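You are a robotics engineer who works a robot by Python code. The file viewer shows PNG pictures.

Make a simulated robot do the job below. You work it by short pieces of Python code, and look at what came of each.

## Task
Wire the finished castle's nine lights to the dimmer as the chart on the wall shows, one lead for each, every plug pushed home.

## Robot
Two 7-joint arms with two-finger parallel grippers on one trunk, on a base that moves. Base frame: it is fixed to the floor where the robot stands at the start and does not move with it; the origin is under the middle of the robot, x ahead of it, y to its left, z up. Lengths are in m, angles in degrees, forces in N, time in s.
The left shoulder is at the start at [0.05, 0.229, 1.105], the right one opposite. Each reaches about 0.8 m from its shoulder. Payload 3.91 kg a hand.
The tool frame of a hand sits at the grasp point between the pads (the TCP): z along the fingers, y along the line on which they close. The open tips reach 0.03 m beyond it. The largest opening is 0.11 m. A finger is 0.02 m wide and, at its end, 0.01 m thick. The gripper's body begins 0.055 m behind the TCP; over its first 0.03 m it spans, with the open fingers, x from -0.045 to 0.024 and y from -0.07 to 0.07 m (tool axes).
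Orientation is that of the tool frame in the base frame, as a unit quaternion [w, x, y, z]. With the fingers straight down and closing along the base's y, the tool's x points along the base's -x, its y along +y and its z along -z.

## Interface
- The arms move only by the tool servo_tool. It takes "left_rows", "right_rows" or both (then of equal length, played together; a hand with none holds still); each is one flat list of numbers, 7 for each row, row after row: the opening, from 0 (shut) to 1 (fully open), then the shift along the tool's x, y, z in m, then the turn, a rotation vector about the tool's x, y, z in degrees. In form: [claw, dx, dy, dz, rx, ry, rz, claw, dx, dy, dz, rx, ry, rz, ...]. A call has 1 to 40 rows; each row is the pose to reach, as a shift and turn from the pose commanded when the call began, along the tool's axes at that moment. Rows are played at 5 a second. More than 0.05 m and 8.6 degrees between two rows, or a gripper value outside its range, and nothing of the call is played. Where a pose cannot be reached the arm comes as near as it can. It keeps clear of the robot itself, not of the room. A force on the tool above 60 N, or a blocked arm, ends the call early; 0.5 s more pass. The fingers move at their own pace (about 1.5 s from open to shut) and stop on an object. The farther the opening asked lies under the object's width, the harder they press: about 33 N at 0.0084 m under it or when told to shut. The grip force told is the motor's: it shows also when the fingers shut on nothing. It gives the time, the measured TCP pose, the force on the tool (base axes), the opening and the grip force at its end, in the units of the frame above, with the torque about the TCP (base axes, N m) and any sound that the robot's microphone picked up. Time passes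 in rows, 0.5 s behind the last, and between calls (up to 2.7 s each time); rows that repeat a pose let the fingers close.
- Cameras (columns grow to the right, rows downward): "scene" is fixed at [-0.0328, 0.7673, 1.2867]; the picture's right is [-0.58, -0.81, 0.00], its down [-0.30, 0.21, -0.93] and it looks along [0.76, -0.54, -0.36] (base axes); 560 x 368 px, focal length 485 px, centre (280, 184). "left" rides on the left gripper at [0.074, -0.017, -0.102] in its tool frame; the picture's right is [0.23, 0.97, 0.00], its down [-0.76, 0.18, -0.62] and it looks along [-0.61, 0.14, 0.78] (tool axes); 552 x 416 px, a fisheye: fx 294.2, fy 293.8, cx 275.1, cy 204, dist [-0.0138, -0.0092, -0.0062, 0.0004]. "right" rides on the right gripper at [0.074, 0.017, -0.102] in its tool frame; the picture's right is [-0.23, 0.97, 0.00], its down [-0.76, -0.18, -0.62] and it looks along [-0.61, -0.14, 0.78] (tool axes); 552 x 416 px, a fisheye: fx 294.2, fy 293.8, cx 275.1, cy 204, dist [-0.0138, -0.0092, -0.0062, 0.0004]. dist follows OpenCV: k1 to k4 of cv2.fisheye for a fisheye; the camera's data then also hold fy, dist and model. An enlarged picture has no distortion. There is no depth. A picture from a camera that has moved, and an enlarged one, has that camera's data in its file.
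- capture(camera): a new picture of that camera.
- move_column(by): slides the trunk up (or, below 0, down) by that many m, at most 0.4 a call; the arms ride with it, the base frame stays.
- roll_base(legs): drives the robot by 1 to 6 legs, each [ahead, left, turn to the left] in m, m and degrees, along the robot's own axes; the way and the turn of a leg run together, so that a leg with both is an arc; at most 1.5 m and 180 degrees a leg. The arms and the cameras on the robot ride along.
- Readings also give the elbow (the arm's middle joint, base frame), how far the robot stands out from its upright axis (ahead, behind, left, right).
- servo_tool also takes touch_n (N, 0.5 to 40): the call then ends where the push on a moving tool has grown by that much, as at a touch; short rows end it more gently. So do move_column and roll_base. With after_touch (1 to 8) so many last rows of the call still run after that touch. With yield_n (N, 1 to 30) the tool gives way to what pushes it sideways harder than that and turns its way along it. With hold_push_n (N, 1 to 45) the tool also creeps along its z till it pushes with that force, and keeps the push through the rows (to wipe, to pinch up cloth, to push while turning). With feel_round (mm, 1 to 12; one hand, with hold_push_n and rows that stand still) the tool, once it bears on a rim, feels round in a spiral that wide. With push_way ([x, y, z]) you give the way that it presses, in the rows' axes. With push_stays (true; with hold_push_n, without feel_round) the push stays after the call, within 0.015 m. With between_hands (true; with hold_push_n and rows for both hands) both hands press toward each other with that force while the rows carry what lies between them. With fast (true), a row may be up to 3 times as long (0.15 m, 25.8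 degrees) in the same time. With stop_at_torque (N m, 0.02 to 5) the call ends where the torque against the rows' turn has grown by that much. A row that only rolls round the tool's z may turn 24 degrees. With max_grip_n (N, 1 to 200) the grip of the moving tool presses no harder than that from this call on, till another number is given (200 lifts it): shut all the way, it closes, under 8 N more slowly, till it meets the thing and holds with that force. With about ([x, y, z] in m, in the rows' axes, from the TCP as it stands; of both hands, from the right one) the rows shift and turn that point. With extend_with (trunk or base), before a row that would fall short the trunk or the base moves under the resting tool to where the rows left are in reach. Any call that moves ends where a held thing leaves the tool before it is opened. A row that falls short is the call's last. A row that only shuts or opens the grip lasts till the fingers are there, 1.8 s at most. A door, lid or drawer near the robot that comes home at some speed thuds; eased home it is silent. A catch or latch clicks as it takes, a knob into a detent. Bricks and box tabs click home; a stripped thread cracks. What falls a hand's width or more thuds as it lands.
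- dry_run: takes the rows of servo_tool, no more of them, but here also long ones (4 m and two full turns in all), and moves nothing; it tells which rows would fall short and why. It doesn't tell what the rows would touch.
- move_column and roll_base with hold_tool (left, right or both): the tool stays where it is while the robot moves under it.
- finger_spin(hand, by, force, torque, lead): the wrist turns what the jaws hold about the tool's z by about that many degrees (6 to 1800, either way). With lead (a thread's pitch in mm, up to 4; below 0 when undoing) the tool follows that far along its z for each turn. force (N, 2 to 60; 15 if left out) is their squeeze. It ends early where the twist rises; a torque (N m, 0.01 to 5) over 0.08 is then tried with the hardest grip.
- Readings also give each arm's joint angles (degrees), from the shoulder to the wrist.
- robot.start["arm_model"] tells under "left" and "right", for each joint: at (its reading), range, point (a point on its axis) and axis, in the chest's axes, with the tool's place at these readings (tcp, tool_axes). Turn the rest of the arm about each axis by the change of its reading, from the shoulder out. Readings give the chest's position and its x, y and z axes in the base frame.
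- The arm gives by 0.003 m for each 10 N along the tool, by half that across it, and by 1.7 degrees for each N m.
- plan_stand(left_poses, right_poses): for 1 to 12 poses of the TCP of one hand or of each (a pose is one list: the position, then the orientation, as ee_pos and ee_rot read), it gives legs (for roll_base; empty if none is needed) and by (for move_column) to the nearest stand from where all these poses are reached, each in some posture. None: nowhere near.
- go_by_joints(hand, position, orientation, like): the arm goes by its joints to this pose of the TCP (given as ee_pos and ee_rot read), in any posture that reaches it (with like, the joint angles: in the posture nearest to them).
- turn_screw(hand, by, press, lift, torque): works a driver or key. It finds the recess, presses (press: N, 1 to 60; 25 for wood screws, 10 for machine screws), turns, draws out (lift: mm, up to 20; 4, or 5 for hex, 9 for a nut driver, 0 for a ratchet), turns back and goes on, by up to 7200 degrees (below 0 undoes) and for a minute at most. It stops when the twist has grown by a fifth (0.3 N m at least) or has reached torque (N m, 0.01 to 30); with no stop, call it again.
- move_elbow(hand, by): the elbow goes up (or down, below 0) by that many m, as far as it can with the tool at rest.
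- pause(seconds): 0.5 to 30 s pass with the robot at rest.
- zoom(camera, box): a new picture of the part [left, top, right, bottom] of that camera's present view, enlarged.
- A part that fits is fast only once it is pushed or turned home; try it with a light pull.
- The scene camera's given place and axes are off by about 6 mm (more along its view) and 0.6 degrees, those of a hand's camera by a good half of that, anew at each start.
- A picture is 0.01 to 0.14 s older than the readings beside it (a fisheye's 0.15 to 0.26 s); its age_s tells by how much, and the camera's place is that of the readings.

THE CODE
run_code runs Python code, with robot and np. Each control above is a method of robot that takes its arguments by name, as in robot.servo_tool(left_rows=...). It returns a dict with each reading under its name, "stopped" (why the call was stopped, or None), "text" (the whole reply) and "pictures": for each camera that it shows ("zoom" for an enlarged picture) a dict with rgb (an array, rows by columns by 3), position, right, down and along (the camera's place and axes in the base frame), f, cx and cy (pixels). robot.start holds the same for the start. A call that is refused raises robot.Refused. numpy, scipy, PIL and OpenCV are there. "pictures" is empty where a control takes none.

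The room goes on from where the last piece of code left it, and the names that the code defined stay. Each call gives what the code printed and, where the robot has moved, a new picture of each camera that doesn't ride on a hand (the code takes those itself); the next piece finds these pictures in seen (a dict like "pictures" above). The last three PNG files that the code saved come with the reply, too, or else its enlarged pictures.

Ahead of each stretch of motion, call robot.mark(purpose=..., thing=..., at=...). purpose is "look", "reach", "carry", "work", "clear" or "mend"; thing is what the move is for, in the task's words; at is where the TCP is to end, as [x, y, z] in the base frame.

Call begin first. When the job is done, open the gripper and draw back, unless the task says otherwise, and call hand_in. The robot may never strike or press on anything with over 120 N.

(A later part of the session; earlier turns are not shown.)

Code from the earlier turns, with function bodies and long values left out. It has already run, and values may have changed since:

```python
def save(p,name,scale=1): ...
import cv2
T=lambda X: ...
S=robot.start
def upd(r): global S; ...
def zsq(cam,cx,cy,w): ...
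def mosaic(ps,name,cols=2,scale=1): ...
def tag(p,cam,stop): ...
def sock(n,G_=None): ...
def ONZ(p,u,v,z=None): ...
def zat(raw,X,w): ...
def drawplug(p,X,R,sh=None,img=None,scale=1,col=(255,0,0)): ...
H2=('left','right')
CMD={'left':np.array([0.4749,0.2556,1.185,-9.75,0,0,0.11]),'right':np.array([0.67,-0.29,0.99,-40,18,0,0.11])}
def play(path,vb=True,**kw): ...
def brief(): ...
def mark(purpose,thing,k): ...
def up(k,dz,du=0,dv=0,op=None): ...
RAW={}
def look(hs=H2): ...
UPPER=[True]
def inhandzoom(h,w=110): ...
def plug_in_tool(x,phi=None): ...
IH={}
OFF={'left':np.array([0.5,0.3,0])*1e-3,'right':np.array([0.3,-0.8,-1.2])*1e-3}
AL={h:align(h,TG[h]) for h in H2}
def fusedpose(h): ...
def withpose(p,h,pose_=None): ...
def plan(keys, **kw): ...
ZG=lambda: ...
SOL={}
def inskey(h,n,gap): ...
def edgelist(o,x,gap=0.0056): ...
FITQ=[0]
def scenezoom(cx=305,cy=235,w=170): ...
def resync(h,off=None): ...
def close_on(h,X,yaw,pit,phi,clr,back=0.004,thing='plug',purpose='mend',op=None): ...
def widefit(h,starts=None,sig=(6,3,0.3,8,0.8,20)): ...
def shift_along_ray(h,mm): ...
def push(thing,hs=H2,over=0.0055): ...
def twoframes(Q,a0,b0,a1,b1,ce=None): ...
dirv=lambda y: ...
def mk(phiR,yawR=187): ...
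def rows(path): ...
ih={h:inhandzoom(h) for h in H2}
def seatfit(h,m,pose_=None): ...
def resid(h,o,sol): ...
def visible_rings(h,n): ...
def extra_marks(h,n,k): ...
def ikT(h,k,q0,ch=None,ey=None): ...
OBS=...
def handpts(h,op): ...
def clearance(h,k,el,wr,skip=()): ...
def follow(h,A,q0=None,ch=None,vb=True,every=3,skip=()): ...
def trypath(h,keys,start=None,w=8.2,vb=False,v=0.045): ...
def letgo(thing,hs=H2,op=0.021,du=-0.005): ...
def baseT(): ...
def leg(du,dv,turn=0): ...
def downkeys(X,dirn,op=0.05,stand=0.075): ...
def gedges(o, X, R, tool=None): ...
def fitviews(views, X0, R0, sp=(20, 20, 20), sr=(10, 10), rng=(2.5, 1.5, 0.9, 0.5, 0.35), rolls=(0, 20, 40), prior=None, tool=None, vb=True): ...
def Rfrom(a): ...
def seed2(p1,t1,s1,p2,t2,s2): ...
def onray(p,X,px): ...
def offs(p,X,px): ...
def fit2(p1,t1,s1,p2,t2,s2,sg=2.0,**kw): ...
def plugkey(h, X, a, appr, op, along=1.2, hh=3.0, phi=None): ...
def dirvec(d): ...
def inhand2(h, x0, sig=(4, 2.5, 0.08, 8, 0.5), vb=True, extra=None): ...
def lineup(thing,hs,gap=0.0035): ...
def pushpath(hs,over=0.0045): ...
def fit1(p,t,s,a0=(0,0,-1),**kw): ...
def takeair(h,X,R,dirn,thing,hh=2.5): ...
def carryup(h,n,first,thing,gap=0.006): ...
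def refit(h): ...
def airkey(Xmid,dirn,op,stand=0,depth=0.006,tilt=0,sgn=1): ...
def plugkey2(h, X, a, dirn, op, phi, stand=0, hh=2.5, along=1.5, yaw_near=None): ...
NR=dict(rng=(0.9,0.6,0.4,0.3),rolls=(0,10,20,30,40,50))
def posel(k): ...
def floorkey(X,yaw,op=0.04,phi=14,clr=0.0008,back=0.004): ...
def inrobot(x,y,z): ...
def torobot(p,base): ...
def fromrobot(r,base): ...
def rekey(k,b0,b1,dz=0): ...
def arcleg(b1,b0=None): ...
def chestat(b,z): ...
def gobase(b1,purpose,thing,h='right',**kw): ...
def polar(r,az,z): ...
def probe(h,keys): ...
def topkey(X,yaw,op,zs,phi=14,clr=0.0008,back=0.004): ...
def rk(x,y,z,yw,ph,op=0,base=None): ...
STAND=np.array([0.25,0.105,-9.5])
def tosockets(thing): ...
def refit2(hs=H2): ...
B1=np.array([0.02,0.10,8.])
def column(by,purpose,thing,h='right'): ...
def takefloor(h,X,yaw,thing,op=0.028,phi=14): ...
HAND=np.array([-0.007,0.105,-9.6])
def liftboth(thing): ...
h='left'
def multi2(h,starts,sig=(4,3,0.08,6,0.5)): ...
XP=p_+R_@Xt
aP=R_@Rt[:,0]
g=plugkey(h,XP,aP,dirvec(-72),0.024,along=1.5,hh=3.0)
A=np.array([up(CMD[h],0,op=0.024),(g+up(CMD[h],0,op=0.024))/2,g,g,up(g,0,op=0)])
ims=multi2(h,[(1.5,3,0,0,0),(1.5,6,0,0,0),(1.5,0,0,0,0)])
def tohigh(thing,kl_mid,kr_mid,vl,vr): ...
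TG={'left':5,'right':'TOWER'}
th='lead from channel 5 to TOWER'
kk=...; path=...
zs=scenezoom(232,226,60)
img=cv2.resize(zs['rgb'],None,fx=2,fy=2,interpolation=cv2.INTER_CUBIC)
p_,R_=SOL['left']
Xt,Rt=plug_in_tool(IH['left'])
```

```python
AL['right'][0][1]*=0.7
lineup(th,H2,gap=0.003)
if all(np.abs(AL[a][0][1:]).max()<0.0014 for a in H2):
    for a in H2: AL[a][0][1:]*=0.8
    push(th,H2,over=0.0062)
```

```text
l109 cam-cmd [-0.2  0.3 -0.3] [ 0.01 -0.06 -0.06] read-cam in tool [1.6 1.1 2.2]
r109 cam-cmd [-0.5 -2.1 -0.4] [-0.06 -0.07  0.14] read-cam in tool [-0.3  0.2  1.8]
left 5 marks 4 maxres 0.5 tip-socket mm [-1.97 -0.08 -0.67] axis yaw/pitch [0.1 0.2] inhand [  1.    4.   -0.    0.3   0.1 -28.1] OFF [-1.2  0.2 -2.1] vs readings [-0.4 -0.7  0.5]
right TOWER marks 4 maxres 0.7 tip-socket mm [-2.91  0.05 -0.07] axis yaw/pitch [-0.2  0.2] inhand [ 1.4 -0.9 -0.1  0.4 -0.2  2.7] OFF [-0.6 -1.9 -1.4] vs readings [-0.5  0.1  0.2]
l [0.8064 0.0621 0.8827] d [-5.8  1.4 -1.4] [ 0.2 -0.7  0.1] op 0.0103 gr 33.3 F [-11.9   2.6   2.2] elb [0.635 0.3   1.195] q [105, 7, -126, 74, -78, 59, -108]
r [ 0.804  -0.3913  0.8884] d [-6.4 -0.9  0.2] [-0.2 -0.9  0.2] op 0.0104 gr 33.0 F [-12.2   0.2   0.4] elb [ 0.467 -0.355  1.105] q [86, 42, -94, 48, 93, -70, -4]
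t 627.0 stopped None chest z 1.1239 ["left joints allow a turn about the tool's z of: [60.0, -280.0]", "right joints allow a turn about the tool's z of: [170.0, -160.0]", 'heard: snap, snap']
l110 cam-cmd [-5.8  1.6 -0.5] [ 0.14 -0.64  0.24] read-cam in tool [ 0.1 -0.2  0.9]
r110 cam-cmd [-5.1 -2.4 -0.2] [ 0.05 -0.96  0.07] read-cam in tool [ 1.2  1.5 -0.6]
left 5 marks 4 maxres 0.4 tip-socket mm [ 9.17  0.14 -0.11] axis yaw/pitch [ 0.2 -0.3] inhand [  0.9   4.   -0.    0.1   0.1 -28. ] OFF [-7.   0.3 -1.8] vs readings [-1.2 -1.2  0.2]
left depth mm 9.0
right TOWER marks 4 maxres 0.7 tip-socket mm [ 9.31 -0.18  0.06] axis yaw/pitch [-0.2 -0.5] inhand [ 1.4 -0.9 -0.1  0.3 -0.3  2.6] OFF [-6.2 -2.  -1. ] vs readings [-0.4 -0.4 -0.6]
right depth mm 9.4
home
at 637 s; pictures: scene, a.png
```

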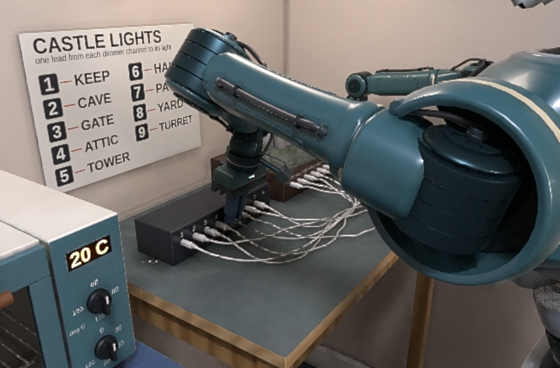

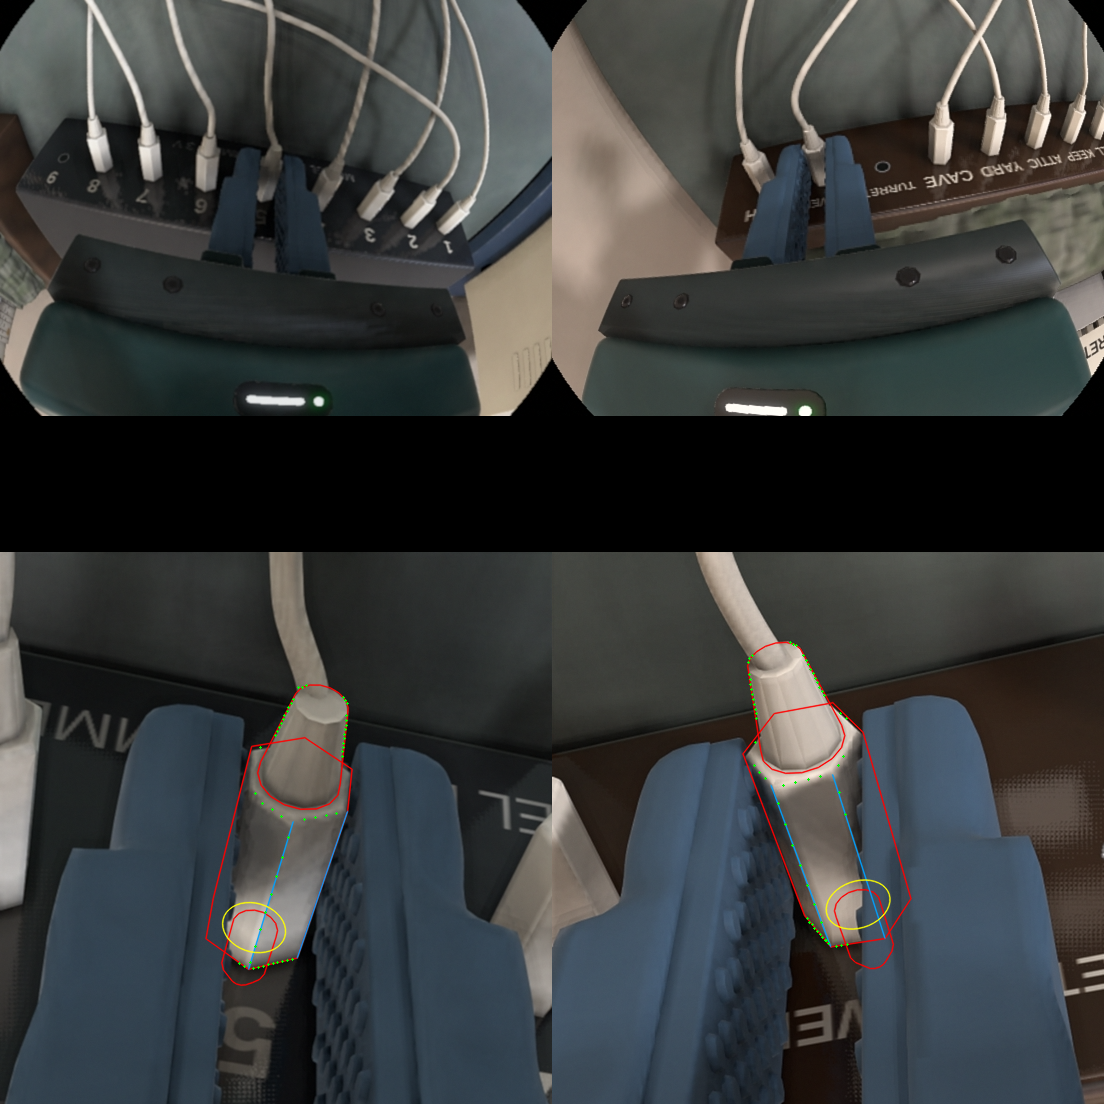

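```python
letgo(th,H2,du=-0.006)
kk={'left':[up(CMD['left'],0.036,du=-0.008),np.r_[0.66,0.18,0.97,0,0,0,0.04]],'right':[up(CMD['right'],0.032,du=-0.008),np.r_[0.65,-0.29,0.95,-3,14,0,0.045]]}
mark('clear',th,kk['right'][-1]);play(plan(kk,w=8,v=0.045))
gobase(B1,'mend','last lead on the floor')
Bc=np.array(baseT())
BF=np.array([0.172,-0.065,62.])
gF=floorkey([0.617,-0.0645,0],68);dz_=-S['trunk travel left (down, up)'][0]
side=rekey(up(gF,0.04,op=0.045),BF,Bc,dz_);print(side,torobot(side,Bc),dz_)
kR=[np.r_[0.43,-0.19,0.86,12,13,0,0.045],rk(0.30,-0.33,0.68,2,12,0.045),rk(0.22,-0.38,0.53,5,12,0.045),side]
path=trypath('right',kR);follow('right',path['right'],every=4)
```

```text
released [(0.0207, [-0.1, -0.8, 0.3]), (0.0206, [0.3, 0.2, -0.6])] []
l [0.6583 0.1793 0.9685] d [-1.7 -0.7 -1.5] [ 0.   0.3 -0.1] op 0.0395 gr 0.1 F [0.  0.1 0.7] elb [0.581 0.449 1.271] q [125, 34, -125, 116, -69, 67, -102]
r [ 0.648  -0.2877  0.9519] d [-2.   2.3  1.9] [0.3 0.2 0.1] op 0.0445 gr 0.1 F [0.2 0.3 0.2] elb [ 0.336 -0.427  1.139] q [95, 70, -95, 111, 84, -78, 35]
t 639.4 stopped None chest z 1.1277 ["left joints allow a turn about the tool's z of: [70.0, -290.0]", "right joints allow a turn about the tool's z of: [130.0, -200.0]"]
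l [0.3927 0.2919 0.9687] d [0. 0. 0.] [0. 0. 0.] op 0.0395 gr 0.0 F [0.6 0.7 0.7] elb [0.24  0.522 1.272] q [125, 34, -125, 115, -69, 67, -102]
r [ 0.5223 -0.1591  0.9498] d [0. 0. 0.] [0. 0. 0.] op 0.0445 gr 0.0 F [-0.4  0.6  0. ] elb [ 0.263 -0.385  1.137] q [95, 70, -95, 110, 84, -78, 35]
t 641.4 stopped None chest z 1.1283 []
base [0.023 0.101 8.1  ] [0.493, 0.295, 0.459, 0.576]
[ 0.2653 -0.2629  0.4203 14.1    14.      0.      0.045 ] [ 0.1885 -0.3949] 0.348
worst (np.float64(0.025), 'frame', 15, 3)
16 every row is in reach
0 [ 0.511 -0.164  0.942 14.076 13.877] [ 94  72 -96 113  83 -77  36] 0.0 0.0 elb [ 0.25 -0.39  1.14] wr [ 0.47 -0.18  1.13] clear 0.056 frame 15
4 [ 0.412 -0.189  0.821 11.388 12.694] [  81   84 -107  127   63  -61   47] 0.0 0.0 elb [ 0.19 -0.41  1.11] wr [ 0.37 -0.2   1.01] clear 0.025 frame 15
8 [ 0.355 -0.187  0.654 10.274 12.   ] [  57   70 -116  114   31  -42   73] 0.0 0.0 elb [ 0.24 -0.39  1.06] wr [ 0.32 -0.19  0.84] clear 0.053 frame 15
12 [ 0.286 -0.249  0.505 13.394 12.153] [  29   59 -108   83    2  -22   93] 0.0 0.0 elb [ 0.21 -0.36  0.97] wr [ 0.25 -0.26  0.69] clear 0.078 frame 15
15 [ 0.265 -0.263  0.42  14.1   14.   ] [ 10  45 -88  55 -18  -9 101] 0.0 0.0 elb [ 0.17 -0.32  0.9 ] wr [ 0.22 -0.27  0.6 ] clear 0.124 frame 15
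worst (np.float64(0.025), 'frame', 15, 3)
at 642 s; pictures: scene
```

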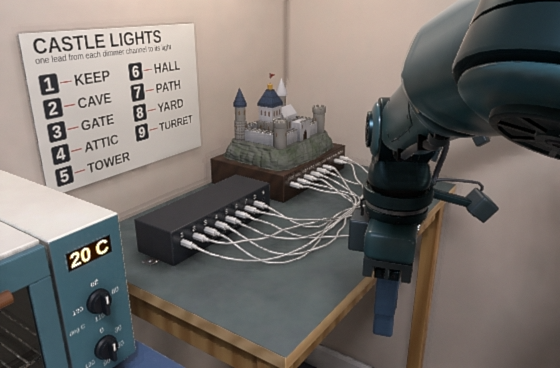

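```python
kR=[np.r_[0.44,-0.135,0.86,12,13,0,0.045],np.r_[0.375,-0.15,0.68,11,12,0,0.045],np.r_[0.305,-0.22,0.53,13,12,0,0.045],side]
path=plan({'right':kR},w=8.2,v=0.045);follow('right',path['right'],vb=False);t=robot.dry_run(**rows(path))['text'];print(t)
if 'every row' in t:
    mark('mend','last lead on the floor',side);play(path)
    column(S['trunk travel left (down, up)'][0],'mend','last lead on the floor')
    h='right';c=CMD[h];Bc=np.array(baseT())
    print([probe(h,[up(c,-0.043,du=du,dv=dv)]) for du,dv in ((0,0),(0.007,-0.01))])
    print('elbow at the goal',rekey(np.r_[T(S['right_elbow']),0,0,0,0],Bc,BF)[:3],'shoulder',fromrobot([0.05,-0.229],BF))
    look(('left',));withpose(RAW['left'],'left');zF=withpose(zat(RAW['left'],np.array([0.61,-0.08,0.005]),80),'left');mosaic([RAW['left'],zF],'a.png')
```

```text
worst (np.float64(0.049), 'frame', 15, 3)
every row is in reach
l [0.3923 0.2917 0.9685] d [-0.4 -0.2 -0.2] [ 0.  -0.1  0. ] op 0.0395 gr 0.0 F [-0.9 -1.  -1.1] elb [0.238 0.522 1.27 ] q [124, 34, -125, 115, -69, 67, -102]
r [ 0.2654 -0.2635  0.4225] d [ 0.1 -0.5  2.2] [-0.1  0.2 -0.1] op 0.0445 gr 0.0 F [ 0.2 -0.2 -0.2] elb [ 0.171 -0.315  0.901] q [10, 45, -89, 55, -20, -9, 103]
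t 649.2 stopped None chest z 1.1291 ["right joints allow a turn about the tool's z of: [240.0, -340.0]"]
l [0.3918 0.2906 0.6224] d [0. 0. 0.] [0. 0. 0.] op 0.0395 gr 0.0 F [-0.1  0.1  0. ] elb [0.239 0.528 0.926] q [125, 34, -125, 115, -69, 67, -102]
r [ 0.2664 -0.2643  0.0746] d [0. 0. 0.] [0. 0. 0.] op 0.0445 gr 0.1 F [-0.8 -0.  -0.4] elb [ 0.171 -0.316  0.554] q [11, 45, -90, 55, -22, -10, 106]
t 654.0 stopped None chest z 0.7824 []
[0.0, 0.503] [0.444, 0.295, 0.459, 0.492]
['every row is in reach', 'every row is in reach']
elbow at the goal [ 0.5998 -0.1894  0.5535] shoulder [ 0.3977 -0.1284]
l111 cam-cmd [1.4 1.1 0.3] [0.08 0.04 0.12] read-cam in tool [ 1.7 -0.7  0.3]
at 654 s; pictures: scene, a.png
```

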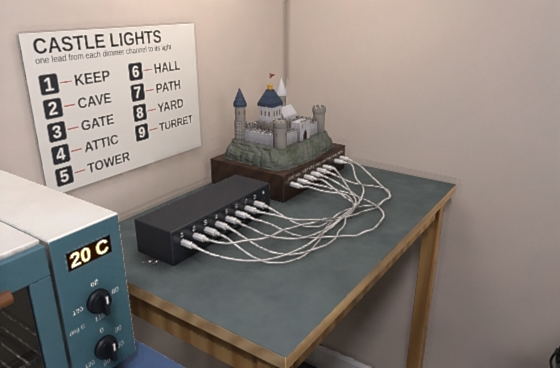

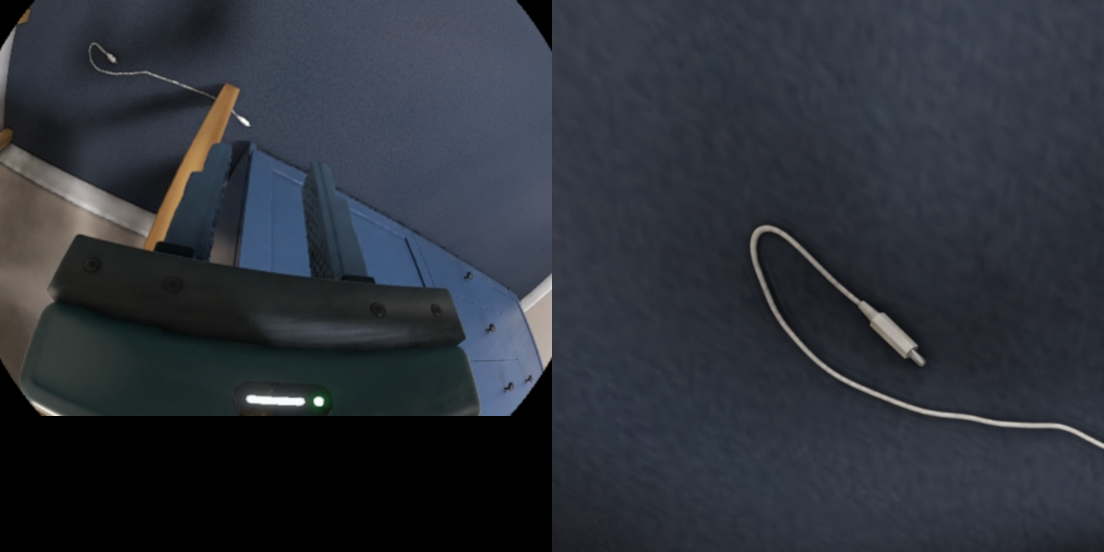

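```python
a_,b_=ONZ(zF,922-552,362,0.005),ONZ(zF,863-552,303,0.005);print(a_,b_,np.degrees(np.arctan2(*(a_-b_)[1::-1])))
mark('mend','last lead on the floor',CMD['right'])
upd(robot.move_elbow(hand='right',by=-0.035));brief()
el=rekey(np.r_[T(S['right_elbow']),0,0,0,0],Bc,BF)[:3];sh=np.r_[fromrobot([0.05,-0.229],BF),0.782];print('elbow at the goal',el)
d=(el-sh)[[0,2]];d/=np.linalg.norm(d);w=np.array([0.55,0.725])-sh[[0,2]];print('axis to apron',abs(w[0]*d[1]-w[1]*d[0]))
```

```text
[ 0.6168 -0.0586  0.005 ] [ 0.6005 -0.096   0.005 ] 66.45493042380068
l [0.3917 0.2906 0.6219] d [-0.1  0.  -0.5] [0. 0. 0.] op 0.0395 gr 0.0 F [-0.3 -0.5  0.4] elb [0.236 0.525 0.923] q [125, 34, -125, 115, -69, 67, -102]
r [ 0.2663 -0.2645  0.0744] d [-0.1 -0.2 -0.2] [ 0.3 -0.3  0.3] op 0.0445 gr 0.1 F [ 0.6 -0.5 -0.6] elb [ 0.075 -0.289  0.524] q [-14, 34, -31, 56, 45, -17, -6]
t 656.6 stopped None chest z 0.7804 []
elbow at the goal [ 0.5218 -0.2515  0.5235]
axis to apron 0.11265379148323099
at 657 s; pictures: scene
```

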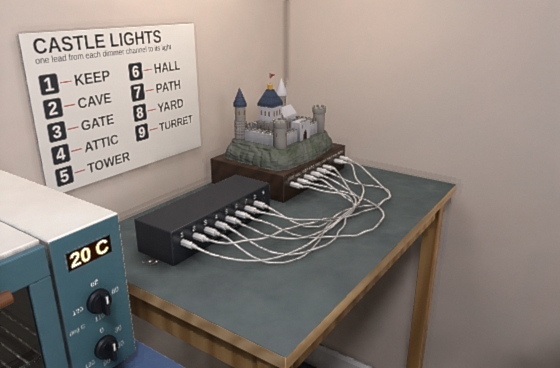

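```python
gobase(BF,'mend','last lead on the floor')
Bc=np.array(baseT());look((h,));withpose(RAW[h],h);OFF[h]=fusedpose(h)[0]-CMD[h][:3]
V1=withpose(zat(RAW[h],np.array([0.609,-0.077,0.005]),130),h);mosaic([RAW[h],V1],'a.png')
```

```text
l [0.2341 0.3498 0.6211] d [0. 0. 0.] [0. 0. 0.] op 0.0395 gr 0.0 F [ 0.3 -0.2  0.1] elb [-0.045  0.36   0.922] q [125, 34, -125, 115, -69, 67, -102]
r [ 0.6096 -0.0803  0.0746] d [0. 0. 0.] [0. 0. 0.] op 0.0445 gr 0.0 F [ 1.  -0.2  0.8] elb [ 0.521 -0.249  0.522] q [-14, 34, -31, 56, 45, -17, -5]
t 659.4 stopped None chest z 0.7787 []
base [ 0.17  -0.065 62.   ] [0.444, 0.295, 0.459, 0.467]
r112 cam-cmd [ 0.2 -0.9 -1.5] [-0.    0.05  0.02] read-cam in tool [-1.1  0.5 -1.3]
at 660 s; pictures: scene, a.png
```

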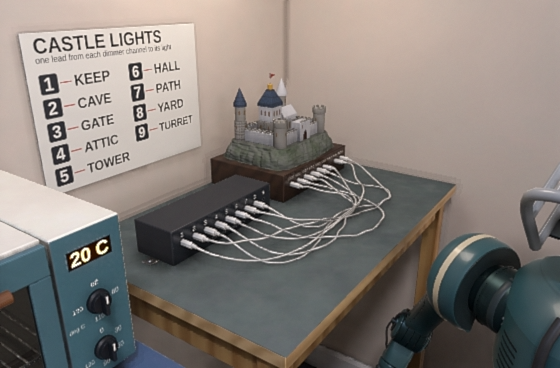

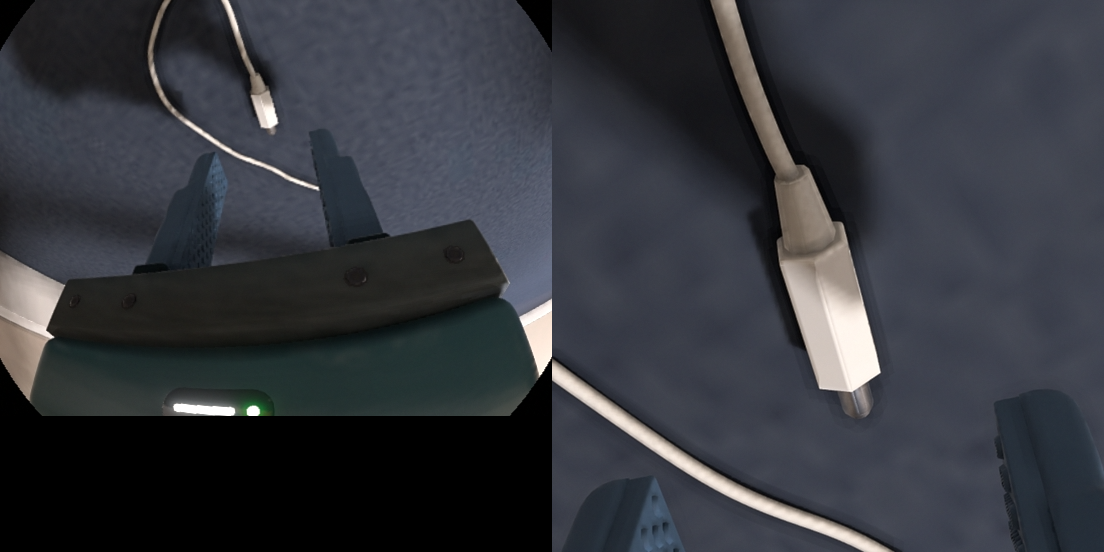

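```python
tp,sp_=(859-552,410),(792-552,173)
a_,b_=ONZ(V1,*tp,0.0052),ONZ(V1,*sp_,0.0052);yG=np.degrees(np.arctan2(*(a_-b_)[1::-1]));print(a_,b_,yG,np.linalg.norm(a_-b_))
X3,R3,im3=fitviews([(V1,0)],(a_+b_)/2+0.013*dirvec(yG),Rfrom(dirvec(yG)),sr=(2,2),prior=lambda X,R:np.array([(X[2]-0.012*R[2,0]-0.0052)/0.0002]),**NR)
yG=np.degrees(np.arctan2(R3[1,0],R3[0,0]));print(yG)
ims=takefloor(h,X3,yG,'last lead on the floor') if FITQ[0]>0.55 else None
mosaic(im3+[RAW[h]]+(ims or []),'a.png',cols=3)
```

```text
[ 0.6172 -0.0582  0.0052] [ 0.6011 -0.0978  0.0052] 67.86991404215902 0.0428082062349011
score 0.77 shoulder [ 0.614  -0.0662  0.0052] axis [0.373 0.928 0.001] offs [0. 0.]
68.11215737798561
every row is in reach
l [0.2342 0.3498 0.6211] d [ 0.1 -0.   0. ] [0. 0. 0.] op 0.0395 gr 0.0 F [-0.1  0.3  0. ] elb [-0.045  0.36   0.922] q [125, 34, -125, 115, -69, 67, -102]
r [ 0.6059 -0.0838  0.033 ] d [-0.2  1.4  0. ] [ 0.1  0.2 -0. ] op 0.0103 gr 32.7 F [ 0.9 -0.1  0.1] elb [ 0.519 -0.193  0.499] q [-3, 29, -45, 34, 90, -8, -45]
t 664.7 stopped None chest z 0.7787 ["right joints allow a turn about the tool's z of: [270.0, -130.0]"]
r113 cam-cmd [ 1.1 -0.1 -0.9] [ 0.08  0.15 -0.09] read-cam in tool [-1.1  1.8 -0.6]
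h0 from floor 0.10173463585548548
right inhand2 [ 1.16 -0.1   0.01  0.22 -0.05 27.13] score 0.78 tip [-22.7  -0.   33.4]
at 665 s; pictures: scene, a.png
```

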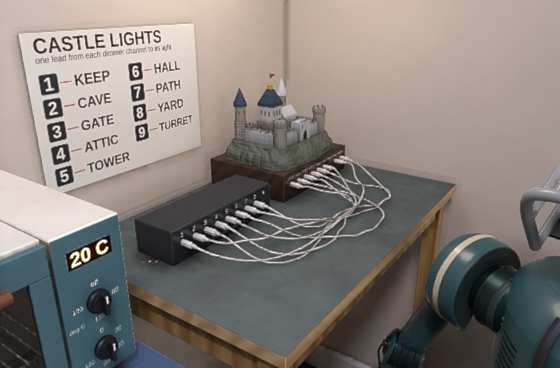

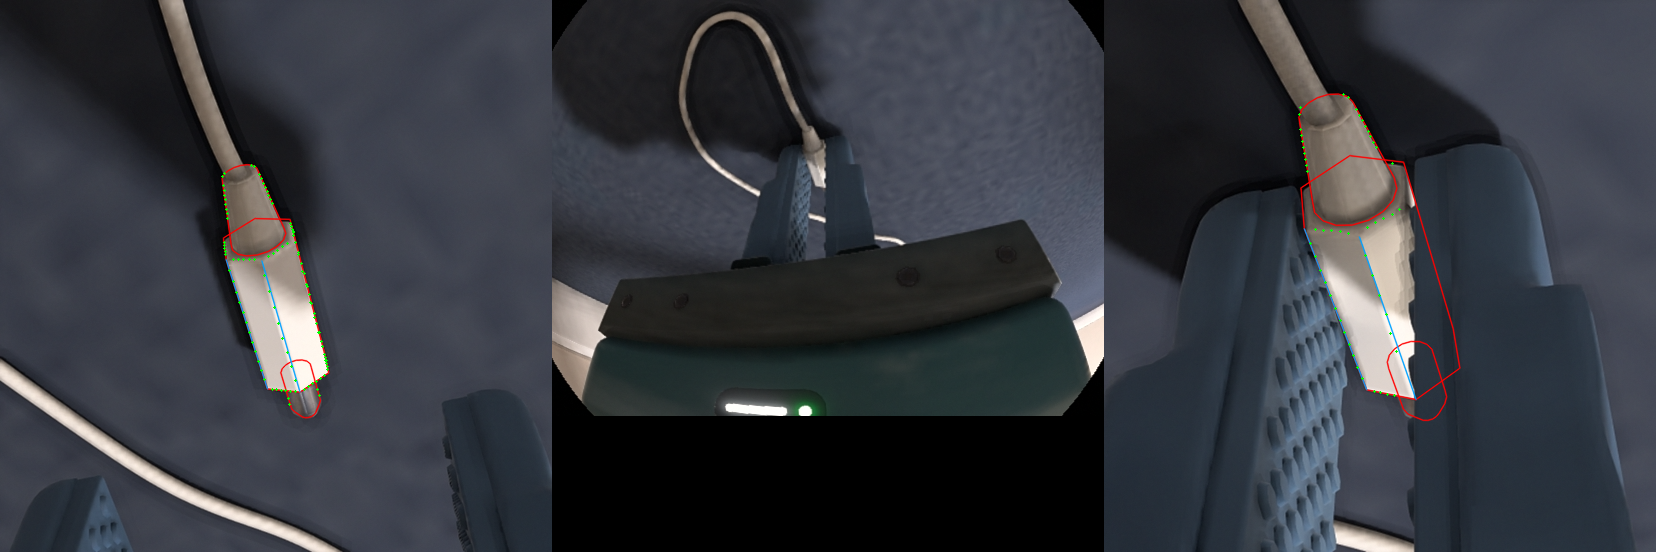

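```python
th='last lead from the floor'
k=up(CMD[h],0.03);mark('mend',th,k);play(plan({h:[k]},v=0.025))
gobase(HAND,'mend',th)
look(('left',));withpose(RAW['left'],'left');L_a=RAW['left']
if np.linalg.norm(S['right_ft_force'])<4 and S['right_opening']>0.009:
    column(1.125-S['chest position'][2],'mend',th)
Bc=np.array(baseT());look()
for a in H2: withpose(RAW[a],a)
mosaic([L_a,RAW['left'],RAW['right']],'a.png',cols=3)
```

```text
l [0.2342 0.3498 0.6211] d [ 0.1 -0.   0. ] [0. 0. 0.] op 0.0395 gr 0.1 F [-0.2 -1.  -0.3] elb [-0.045  0.36   0.922] q [125, 34, -125, 115, -69, 67, -102]
r [ 0.6048 -0.0849  0.0641] d [-1.2  0.3  1.1] [0.  0.1 0.1] op 0.0103 gr 32.9 F [-0.6  0.3  0.9] elb [ 0.529 -0.235  0.521] q [-10, 35, -40, 52, 46, -13, 0]
t 666.0 stopped None chest z 0.7783 ["right joints allow a turn about the tool's z of: [90.0, -340.0]"]
l [0.4054 0.1735 0.6212] d [0. 0. 0.] [0. 0. 0.] op 0.0395 gr 0.1 F [ 0.4 -0.3  0.5] elb [0.325 0.439 0.924] q [125, 34, -125, 115, -69, 67, -102]
r [ 0.1183 -0.3192  0.0628] d [0. 0. 0.] [0. 0. 0.] op 0.0103 gr 33.7 F [ 0.6  0.4 -1.3] elb [-0.05  -0.299  0.52 ] q [-10, 35, -40, 52, 46, -12, 0]
t 669.5 stopped None chest z 0.7791 []
base [-0.005  0.1   -8.6  ] [0.444, 0.295, 0.459, 0.47]
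l114 cam-cmd [-0.4 -1.7  0.7] [-0.02  0.11 -0.04] read-cam in tool [-0.5  1.7  0.7]
l [0.4042 0.1733 0.9652] d [0. 0. 0.] [0. 0. 0.] op 0.0395 gr 0.0 F [-0.3  0.5  0.2] elb [0.322 0.439 1.27 ] q [125, 34, -125, 115, -69, 67, -102]
r [ 0.1199 -0.3194  0.4076] d [0. 0. 0.] [0. 0. 0.] op 0.0103 gr 32.7 F [ 0.1  0.1 -0.2] elb [-0.048 -0.294  0.866] q [-10, 35, -40, 51, 46, -12, 0]
t 674.4 stopped None chest z 1.1256 []
[-0.346, 0.157] [0.444, 0.295, 0.458, 0.469]
l115 cam-cmd [ 2.1 -1.1  0.8] [-0.04  0.07 -0.07] read-cam in tool [2.1 1.1 0.8]
r115 cam-cmd [-0.3 -1.1 -0.4] [-0.1   0.    0.12] read-cam in tool [-0.3  1.1 -0.3]
at 674 s; pictures: scene, a.png
```

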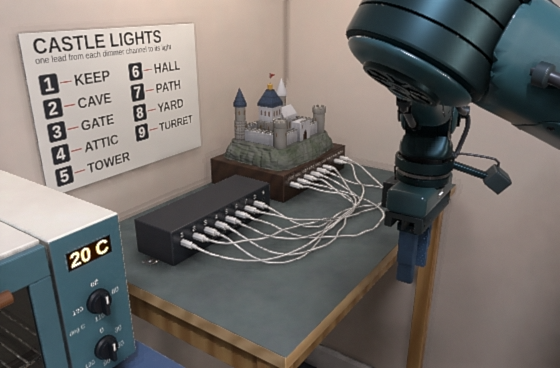

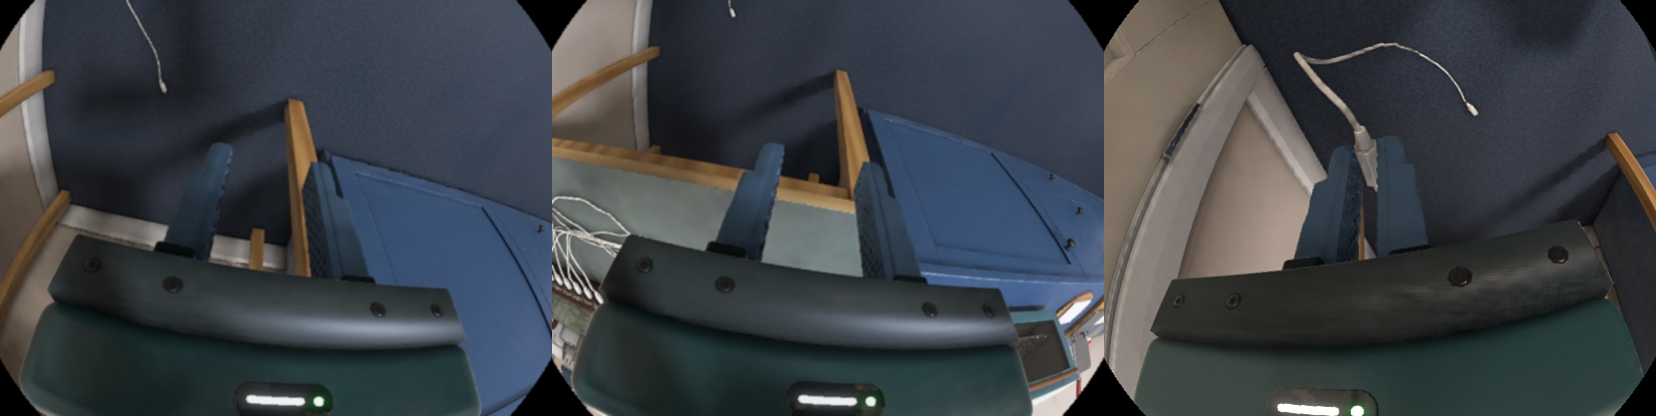

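```python
liftboth('other plug of the last lead')
h='left';upd(robot.pause(seconds=8))
look((h,));withpose(RAW[h],h);V1=withpose(tag(zsq(h,262,85,120),h,RAW[h]['stop']),h)
upd(robot.pause(seconds=0.7))
look((h,));withpose(RAW[h],h);V2=withpose(tag(zsq(h,262,85,120),h,RAW[h]['stop']),h);OFF[h]=fusedpose(h)[0]-CMD[h][:3]
mosaic([V1,V2,RAW[h]],'a.png',cols=3)
```

```text
0 [ 0.403  0.176  0.961  1.697 -0.643] [ 124   34 -126  116  -69   66 -102] 0.0 0.0 elb [0.32 0.44 1.27] wr [0.41 0.18 1.15] clear 0.163 top 0
26 [  0.398   0.17    0.607 108.    -76.   ] [  22   37  -76   62    8   40 -154] 0.0 0.0 elb [0.2  0.47 0.89] wr [0.34 0.35 0.65] clear 0.099 legL 4
worst (np.float64(0.044), 'top', 3, 11)
0 [ 0.127 -0.318  0.415 -2.676 14.193] [-11  35 -37  54  42 -15   2] 0.0 0.0 elb [-0.05 -0.3   0.87] wr [ 0.08 -0.32  0.6 ] clear 0.118 frame 3
26 [  0.445   0.06    1.22  -22.     32.   ] [ 116    3  -73   82   81 -113   88] 0.0 0.0 elb [ 0.28 -0.17  1.27] wr [0.35 0.1  1.38] clear 0.274 frame 15
worst (np.float64(0.112), 'top', 5, 14)
27 every row is in reach
l [0.4009 0.1697 0.6088] d [ 2.8 -0.4  2. ] [-0.2  0.1  0.1] op 0.0395 gr 0.1 F [ 0.   0.3 -0.1] elb [0.197 0.472 0.885] q [20, 37, -73, 63, 4, 40, -151]
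r [0.4428 0.0575 1.2211] d [-2.2 -2.5  1.1] [-0.1  0.2  0.2] op 0.0103 gr 33.1 F [ 0.3  0.1 -0.4] elb [ 0.252 -0.181  1.312] q [126, 5, -85, 82, 93, -103, 89]
t 683.3 stopped None chest z 1.1257 ["left joints allow a turn about the tool's z of: [40.0, -350.0]", "right joints allow a turn about the tool's z of: [80.0, -260.0]"]
l116 cam-cmd [2.4 0.4 2.7] [-0.1   0.05  0.12] read-cam in tool [-0.4 -0.2  0.9]
l117 cam-cmd [2.4 0.4 2.7] [-0.1   0.05  0.12] read-cam in tool [-0.4 -0.2  0.9]
at 692 s; pictures: scene, a.png
```

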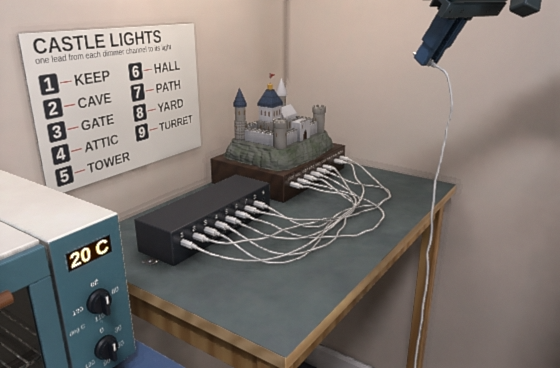

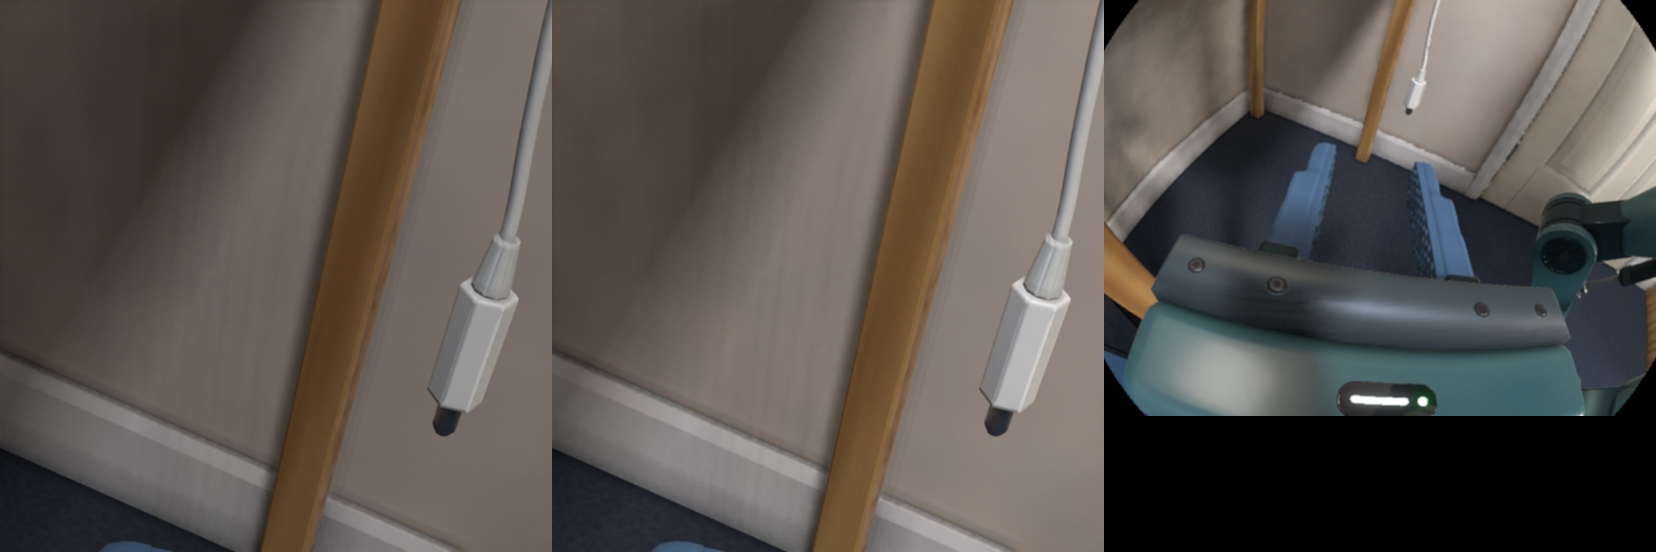

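```python
X1,R1,i1=fit1(V2,(996-552,427),(1058-552,242),sr=(3,3),**NR)
Va=withpose(zat(RAW[h],X1-0.012*R1[:,0],80),h);X1,R1,i1=fitviews([(Va,0)],X1,R1,sr=(3,3),rng=(0.7,0.5,0.35),rolls=(0,10,-10))
k=plugkey(h,X1-0.025*dirvec(-72),R1[:,0],dirvec(-72),0.04,along=1.5,hh=3.0)
mark('reach','other plug of the last lead',plugkey(h,X1,R1[:,0],dirvec(-72),0.04));play(plan({h:[k]},v=0.03,hold=1))
look((h,));withpose(RAW[h],h);OFF[h]=fusedpose(h)[0]-CMD[h][:3]
Vb=withpose(zat(RAW[h],X1-0.012*R1[:,0],120),h)
UPPER[0]=False;mosaic([i1[0],drawplug(Vb,X1,R1)],'a.png');UPPER[0]=True
```

```text
score 0.63 shoulder [0.4128 0.0428 0.585 ] axis [-0.004 -0.022 -1.   ] offs [-0.  0.]
score 0.66 shoulder [0.4127 0.0438 0.5856] axis [-0.008 -0.035 -0.999] offs [-0.  0.]
l [0.3997 0.0913 0.6061] d [4.6 0.4 1.2] [-0.1  0.2 -0.1] op 0.0395 gr 0.0 F [ 0.2 -0.2  0.4] elb [0.199 0.423 0.86 ] q [21, 27, -72, 60, 2, 35, -152]
r [0.4428 0.0575 1.221 ] d [-2.2 -2.5  1. ] [-0.1  0.2  0.2] op 0.0103 gr 32.6 F [-0.5 -0.5 -0.3] elb [ 0.252 -0.181  1.312] q [126, 5, -85, 82, 93, -103, 89]
t 693.4 stopped None chest z 1.1257 ["left joints allow a turn about the tool's z of: [40.0, -350.0]"]
l118 cam-cmd [ 3.2 -0.9  1.3] [-0.1   0.23 -0.15] read-cam in tool [-0.3 -1.8 -0.7]
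at 693 s; pictures: scene, a.png
```

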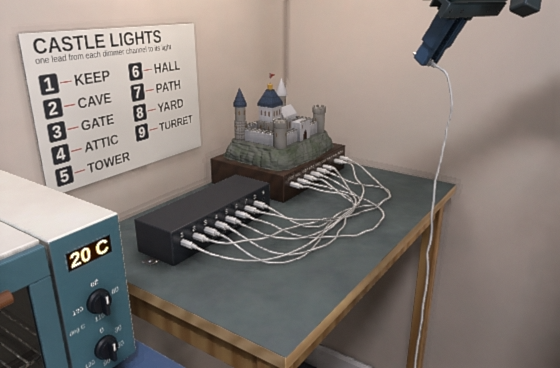

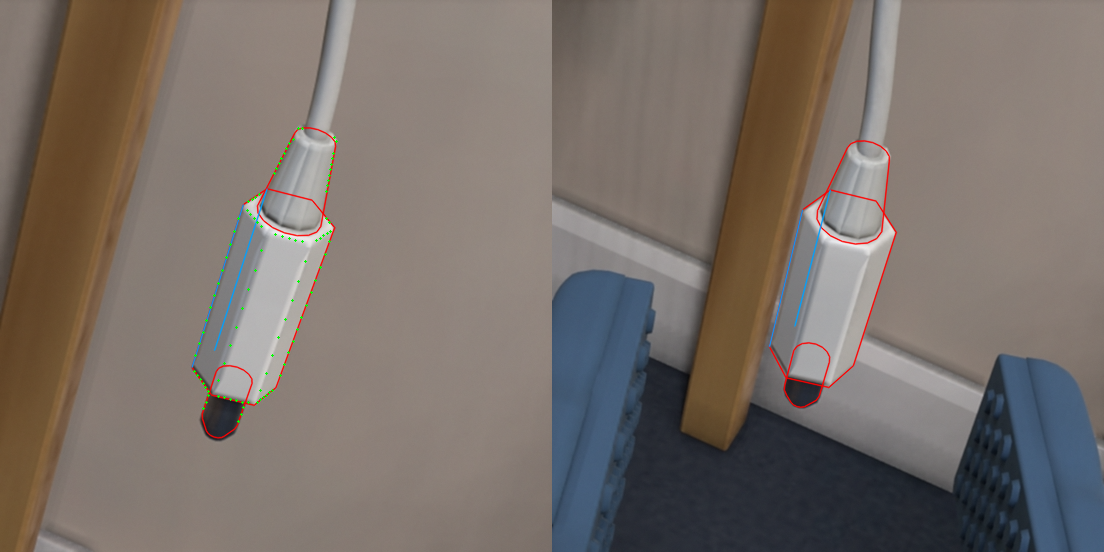

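```python
XP,RP,_=fitviews([(Vb,0),(Va,1.0)],X1,R1,sr=(3,3),rng=(0.7,0.5,0.35),rolls=(0,))
ims=takeair(h,XP,RP,-72,'other plug of the last lead',hh=3.0)
save({'rgb':ims[0]},'b.png')
TG={'left':9,'right':'TURRET'};th='lead from channel 9 to TURRET'
if FITQ[0]>0.5 and IH[h][0]>-1.5 and abs(IH[h][3])<8 and 0.009<S['left_opening']<0.012:
  if tohigh(th,[np.r_[0.39,0.11,0.80,80,-40,0,0]],[np.r_[0.44,-0.11,1.16,-17,24,0,0]],0.08,-0.26):
    gobase(STAND,'carry',th)
    kk={}
    for a,s,vm in (('left',1,-0.03),('right',-1,-0.335)):
        p_=inskey(a,TG[a],0.006);kk[a]=[np.r_[0.715,vm,0.985,s*6,p_[4],0,0],np.r_[p_[:3]+[-0.02,0,0.032],s*1.0,p_[4],0,0],p_]
    path=plan(kk,w=8.2,v=0.04,hold=1)
    for a in H2: follow(a,path[a],every=10,skip=('boxes',))
    p2={a:np.vstack([path[a],up(path[a][-1],0,du=0.021)]) for a in H2}
    print(robot.dry_run(**rows(p2))['text'])
    look();mosaic([RAW['left'],RAW['right']],'a.png')
```

```text
score 0.61 shoulder [0.4128 0.0432 0.5855] axis [-0.005 -0.045 -0.999] offs [ 0.  -0.  -0.1  0.2]
l [0.4047 0.0675 0.607 ] d [3.1 0.4 1.5] [-0.1  0.1 -0.2] op 0.0104 gr 33.1 F [0.1 0.2 0. ] elb [0.21  0.405 0.857] q [22, 23, -73, 56, 3, 35, -153]
r [0.4428 0.0574 1.221 ] d [-2.2 -2.6  1. ] [-0.1  0.2  0.2] op 0.0103 gr 32.4 F [ 0.7 -0.1 -0.6] elb [ 0.252 -0.181  1.312] q [126, 5, -85, 82, 93, -103, 89]
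t 695.1 stopped None chest z 1.1264 ["left joints allow a turn about the tool's z of: [40.0, -350.0]"]
l119 cam-cmd [ 3.5 -0.7  1.6] [-0.19 -0.03 -0.19] read-cam in tool [-0.3  0.1 -1.1]
left inhand2 [ 0.71  3.9   0.04  0.36 -0.11  1.9 ] score 0.56 tip [-23.3  -0.   29.4]
worst (np.float64(0.056), 'top', 3, 6)
worst (np.float64(0.028), 'frame', 15, 18)
max gap 0.601
every row is in reach
l [0.4268 0.0792 1.0675] d [ 1.9 -0.8  2.5] [-0.1 -0.1  0.1] op 0.0104 gr 33.2 F [-0.1 -0.4  0.2] elb [0.302 0.343 1.337] q [136, 15, -120, 102, -62, 71, -87]
r [ 0.4243 -0.2613  1.0663] d [-0.6 -1.3  1.3] [-0.2  0.  -0.1] op 0.0103 gr 32.6 F [-0.4 -0.1 -0.2] elb [ 0.138 -0.412  1.176] q [108, 59, -89, 104, 92, -94, 48]
t 699.8 stopped None chest z 1.1248 ["left joints allow a turn about the tool's z of: [90.0, -280.0]", "right joints allow a turn about the tool's z of: [120.0, -220.0]"]
l [0.6793 0.0718 1.067 ] d [0. 0. 0.] [0. 0. 0.] op 0.0104 gr 32.6 F [ 0.6 -0.3  0.3] elb [0.557 0.338 1.336] q [136, 15, -120, 103, -62, 71, -86]
r [ 0.668  -0.2687  1.0666] d [0. 0. 0.] [0. 0. 0.] op 0.0103 gr 33.7 F [ 0.6  0.5 -0.4] elb [ 0.376 -0.417  1.179] q [108, 59, -89, 104, 92, -94, 48]
t 701.9 stopped None chest z 1.1249 []
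base [  0.249   0.101 -10.3  ] [0.511, 0.295, 0.355, 0.547]
0 [ 0.681  0.061  1.061 10.505 13.677] [ 135   13 -120  101  -62   70  -86] 0.0 0.0 elb [0.56 0.33 1.33] wr [0.64 0.05 1.25] clear 0.208 top 5
9 [ 0.79  -0.063  0.882  0.    13.639] [ 101  -12 -127   53  -70   62 -109] 0.0 0.0 elb [0.61 0.19 1.17] wr [ 0.75 -0.06  1.07] clear 0.03 top 0
worst (np.float64(0.03), 'top', 0, 9)
0 [  0.671  -0.276   1.06  -12.857  13.905] [107  59 -90 103  92 -93  46] 0.0 0.0 elb [ 0.38 -0.42  1.18] wr [ 0.63 -0.27  1.24] clear 0.049 wall 15
9 [ 0.789 -0.361  0.887 -0.    13.783] [ 87  45 -94  63  89 -69   8] 0.0 0.0 elb [ 0.45 -0.38  1.11] wr [ 0.74 -0.36  1.07] clear 0.035 top 0
worst (np.float64(0.035), 'top', 0, 9)
every row is in reach
l120 cam-cmd [ 0.2 -0.1  0.6] [-0.06 -0.01 -0.01] read-cam in tool [0.4 0.1 0.5]
r120 cam-cmd [ 0.2 -0.2 -1.9] [-0.04 -0.14 -0.13] read-cam in tool [-0.2  0.1 -1.9]
at 703 s; pictures: scene, b.png, a.png
```

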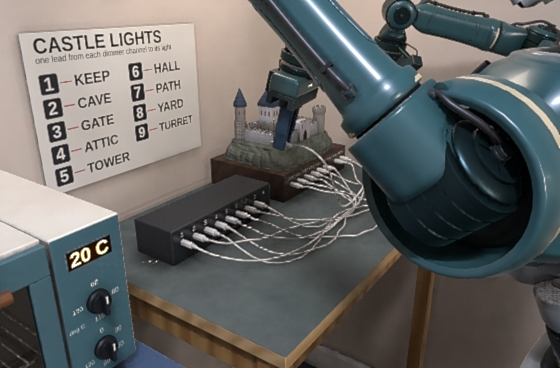

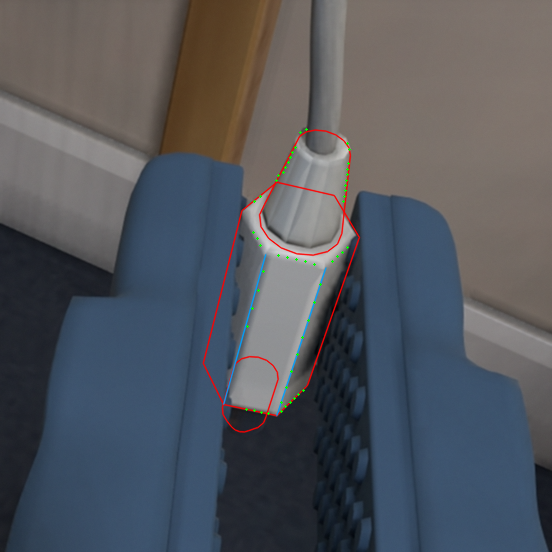

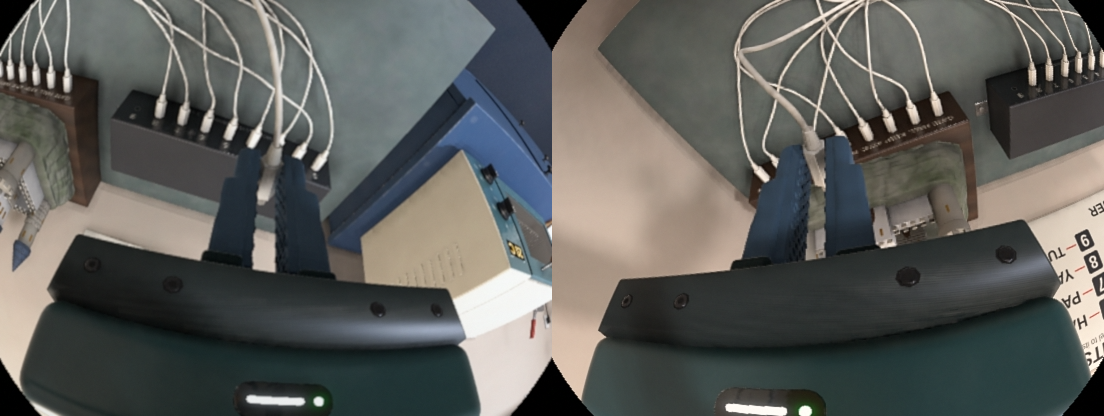

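```python
mark('carry',th,kk['right'][-1]);play(path);refit2()
zs=scenezoom(262,203,60)
img=cv2.resize(zs['rgb'],None,fx=2,fy=2,interpolation=cv2.INTER_CUBIC);UPPER[0]=False
p_,R_=SOL['left'];Xt,Rt=plug_in_tool(IH['left'])
drawplug(zs,p_+R_@Xt,R_@Rt,img=img,scale=2)
for m in (6,7,8): drawplug(zs,sock(m),np.eye(3),img=img,scale=2,col=(0,255,0))
UPPER[0]=True;save({'rgb':img},'b.png')
```

```text
l [ 0.7902 -0.0644  0.8809] d [ 0.3 -1.6 -1.2] [-0.2  0.4  0. ] op 0.0104 gr 33.3 F [ 0.2  0.5 -0.2] elb [0.615 0.192 1.16 ] q [98, -11, -120, 54, -78, 66, -107]
r [ 0.7883 -0.3612  0.8866] d [-0.8 -0.3 -0.8] [-0.4  0.   0.2] op 0.0103 gr 33.4 F [ 0.7 -0.4  0. ] elb [ 0.447 -0.379  1.111] q [86, 46, -94, 63, 89, -69, 8]
t 705.3 stopped None chest z 1.128 ["left joints allow a turn about the tool's z of: [60.0, -280.0]", "right joints allow a turn about the tool's z of: [160.0, -180.0]"]
l121 cam-cmd [-0.5 -1.2 -0.9] [-0.06  0.25  0.21] read-cam in tool [-0.7 -0.4  0.5]
r121 cam-cmd [-1.  -0.8 -1.9] [-0.4  -0.13 -0.  ] read-cam in tool [-0.4  0.5 -1. ]
left inhand2 [ 0.67  3.32 -0.01  1.43  0.25  1.27] score 0.8 tip [-23.2   0.1  29.5]
seated 5 skipped 0.35
left 9 marks 3 maxres 0.4 tip-socket mm [-7.65 -1.9  -2.3 ] axis yaw/pitch [0.2 1.6] inhand [ 0.6  3.3 -0.   1.7  0.3  1.7] OFF [-1.7 -2.3 -2.1] vs readings [-1.5 -0.9  0. ]
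right inhand2 [ 1.3  -0.29 -0.    0.27 -0.01 27.31] score 0.8 tip [-22.8  -0.   33.6]
seated PATH skipped 0.33
right TURRET marks 3 maxres 0.2 tip-socket mm [-7.07 -1.11 -1.19] axis yaw/pitch [-0.2  0.1] inhand [  1.2  -0.3  -0.    0.3   0.  -32.5] OFF [-1.3 -1.4 -2.3] vs readings [-0.4 -0.9 -0.6]
at 705 s; pictures: scene, a.png, b.png
```

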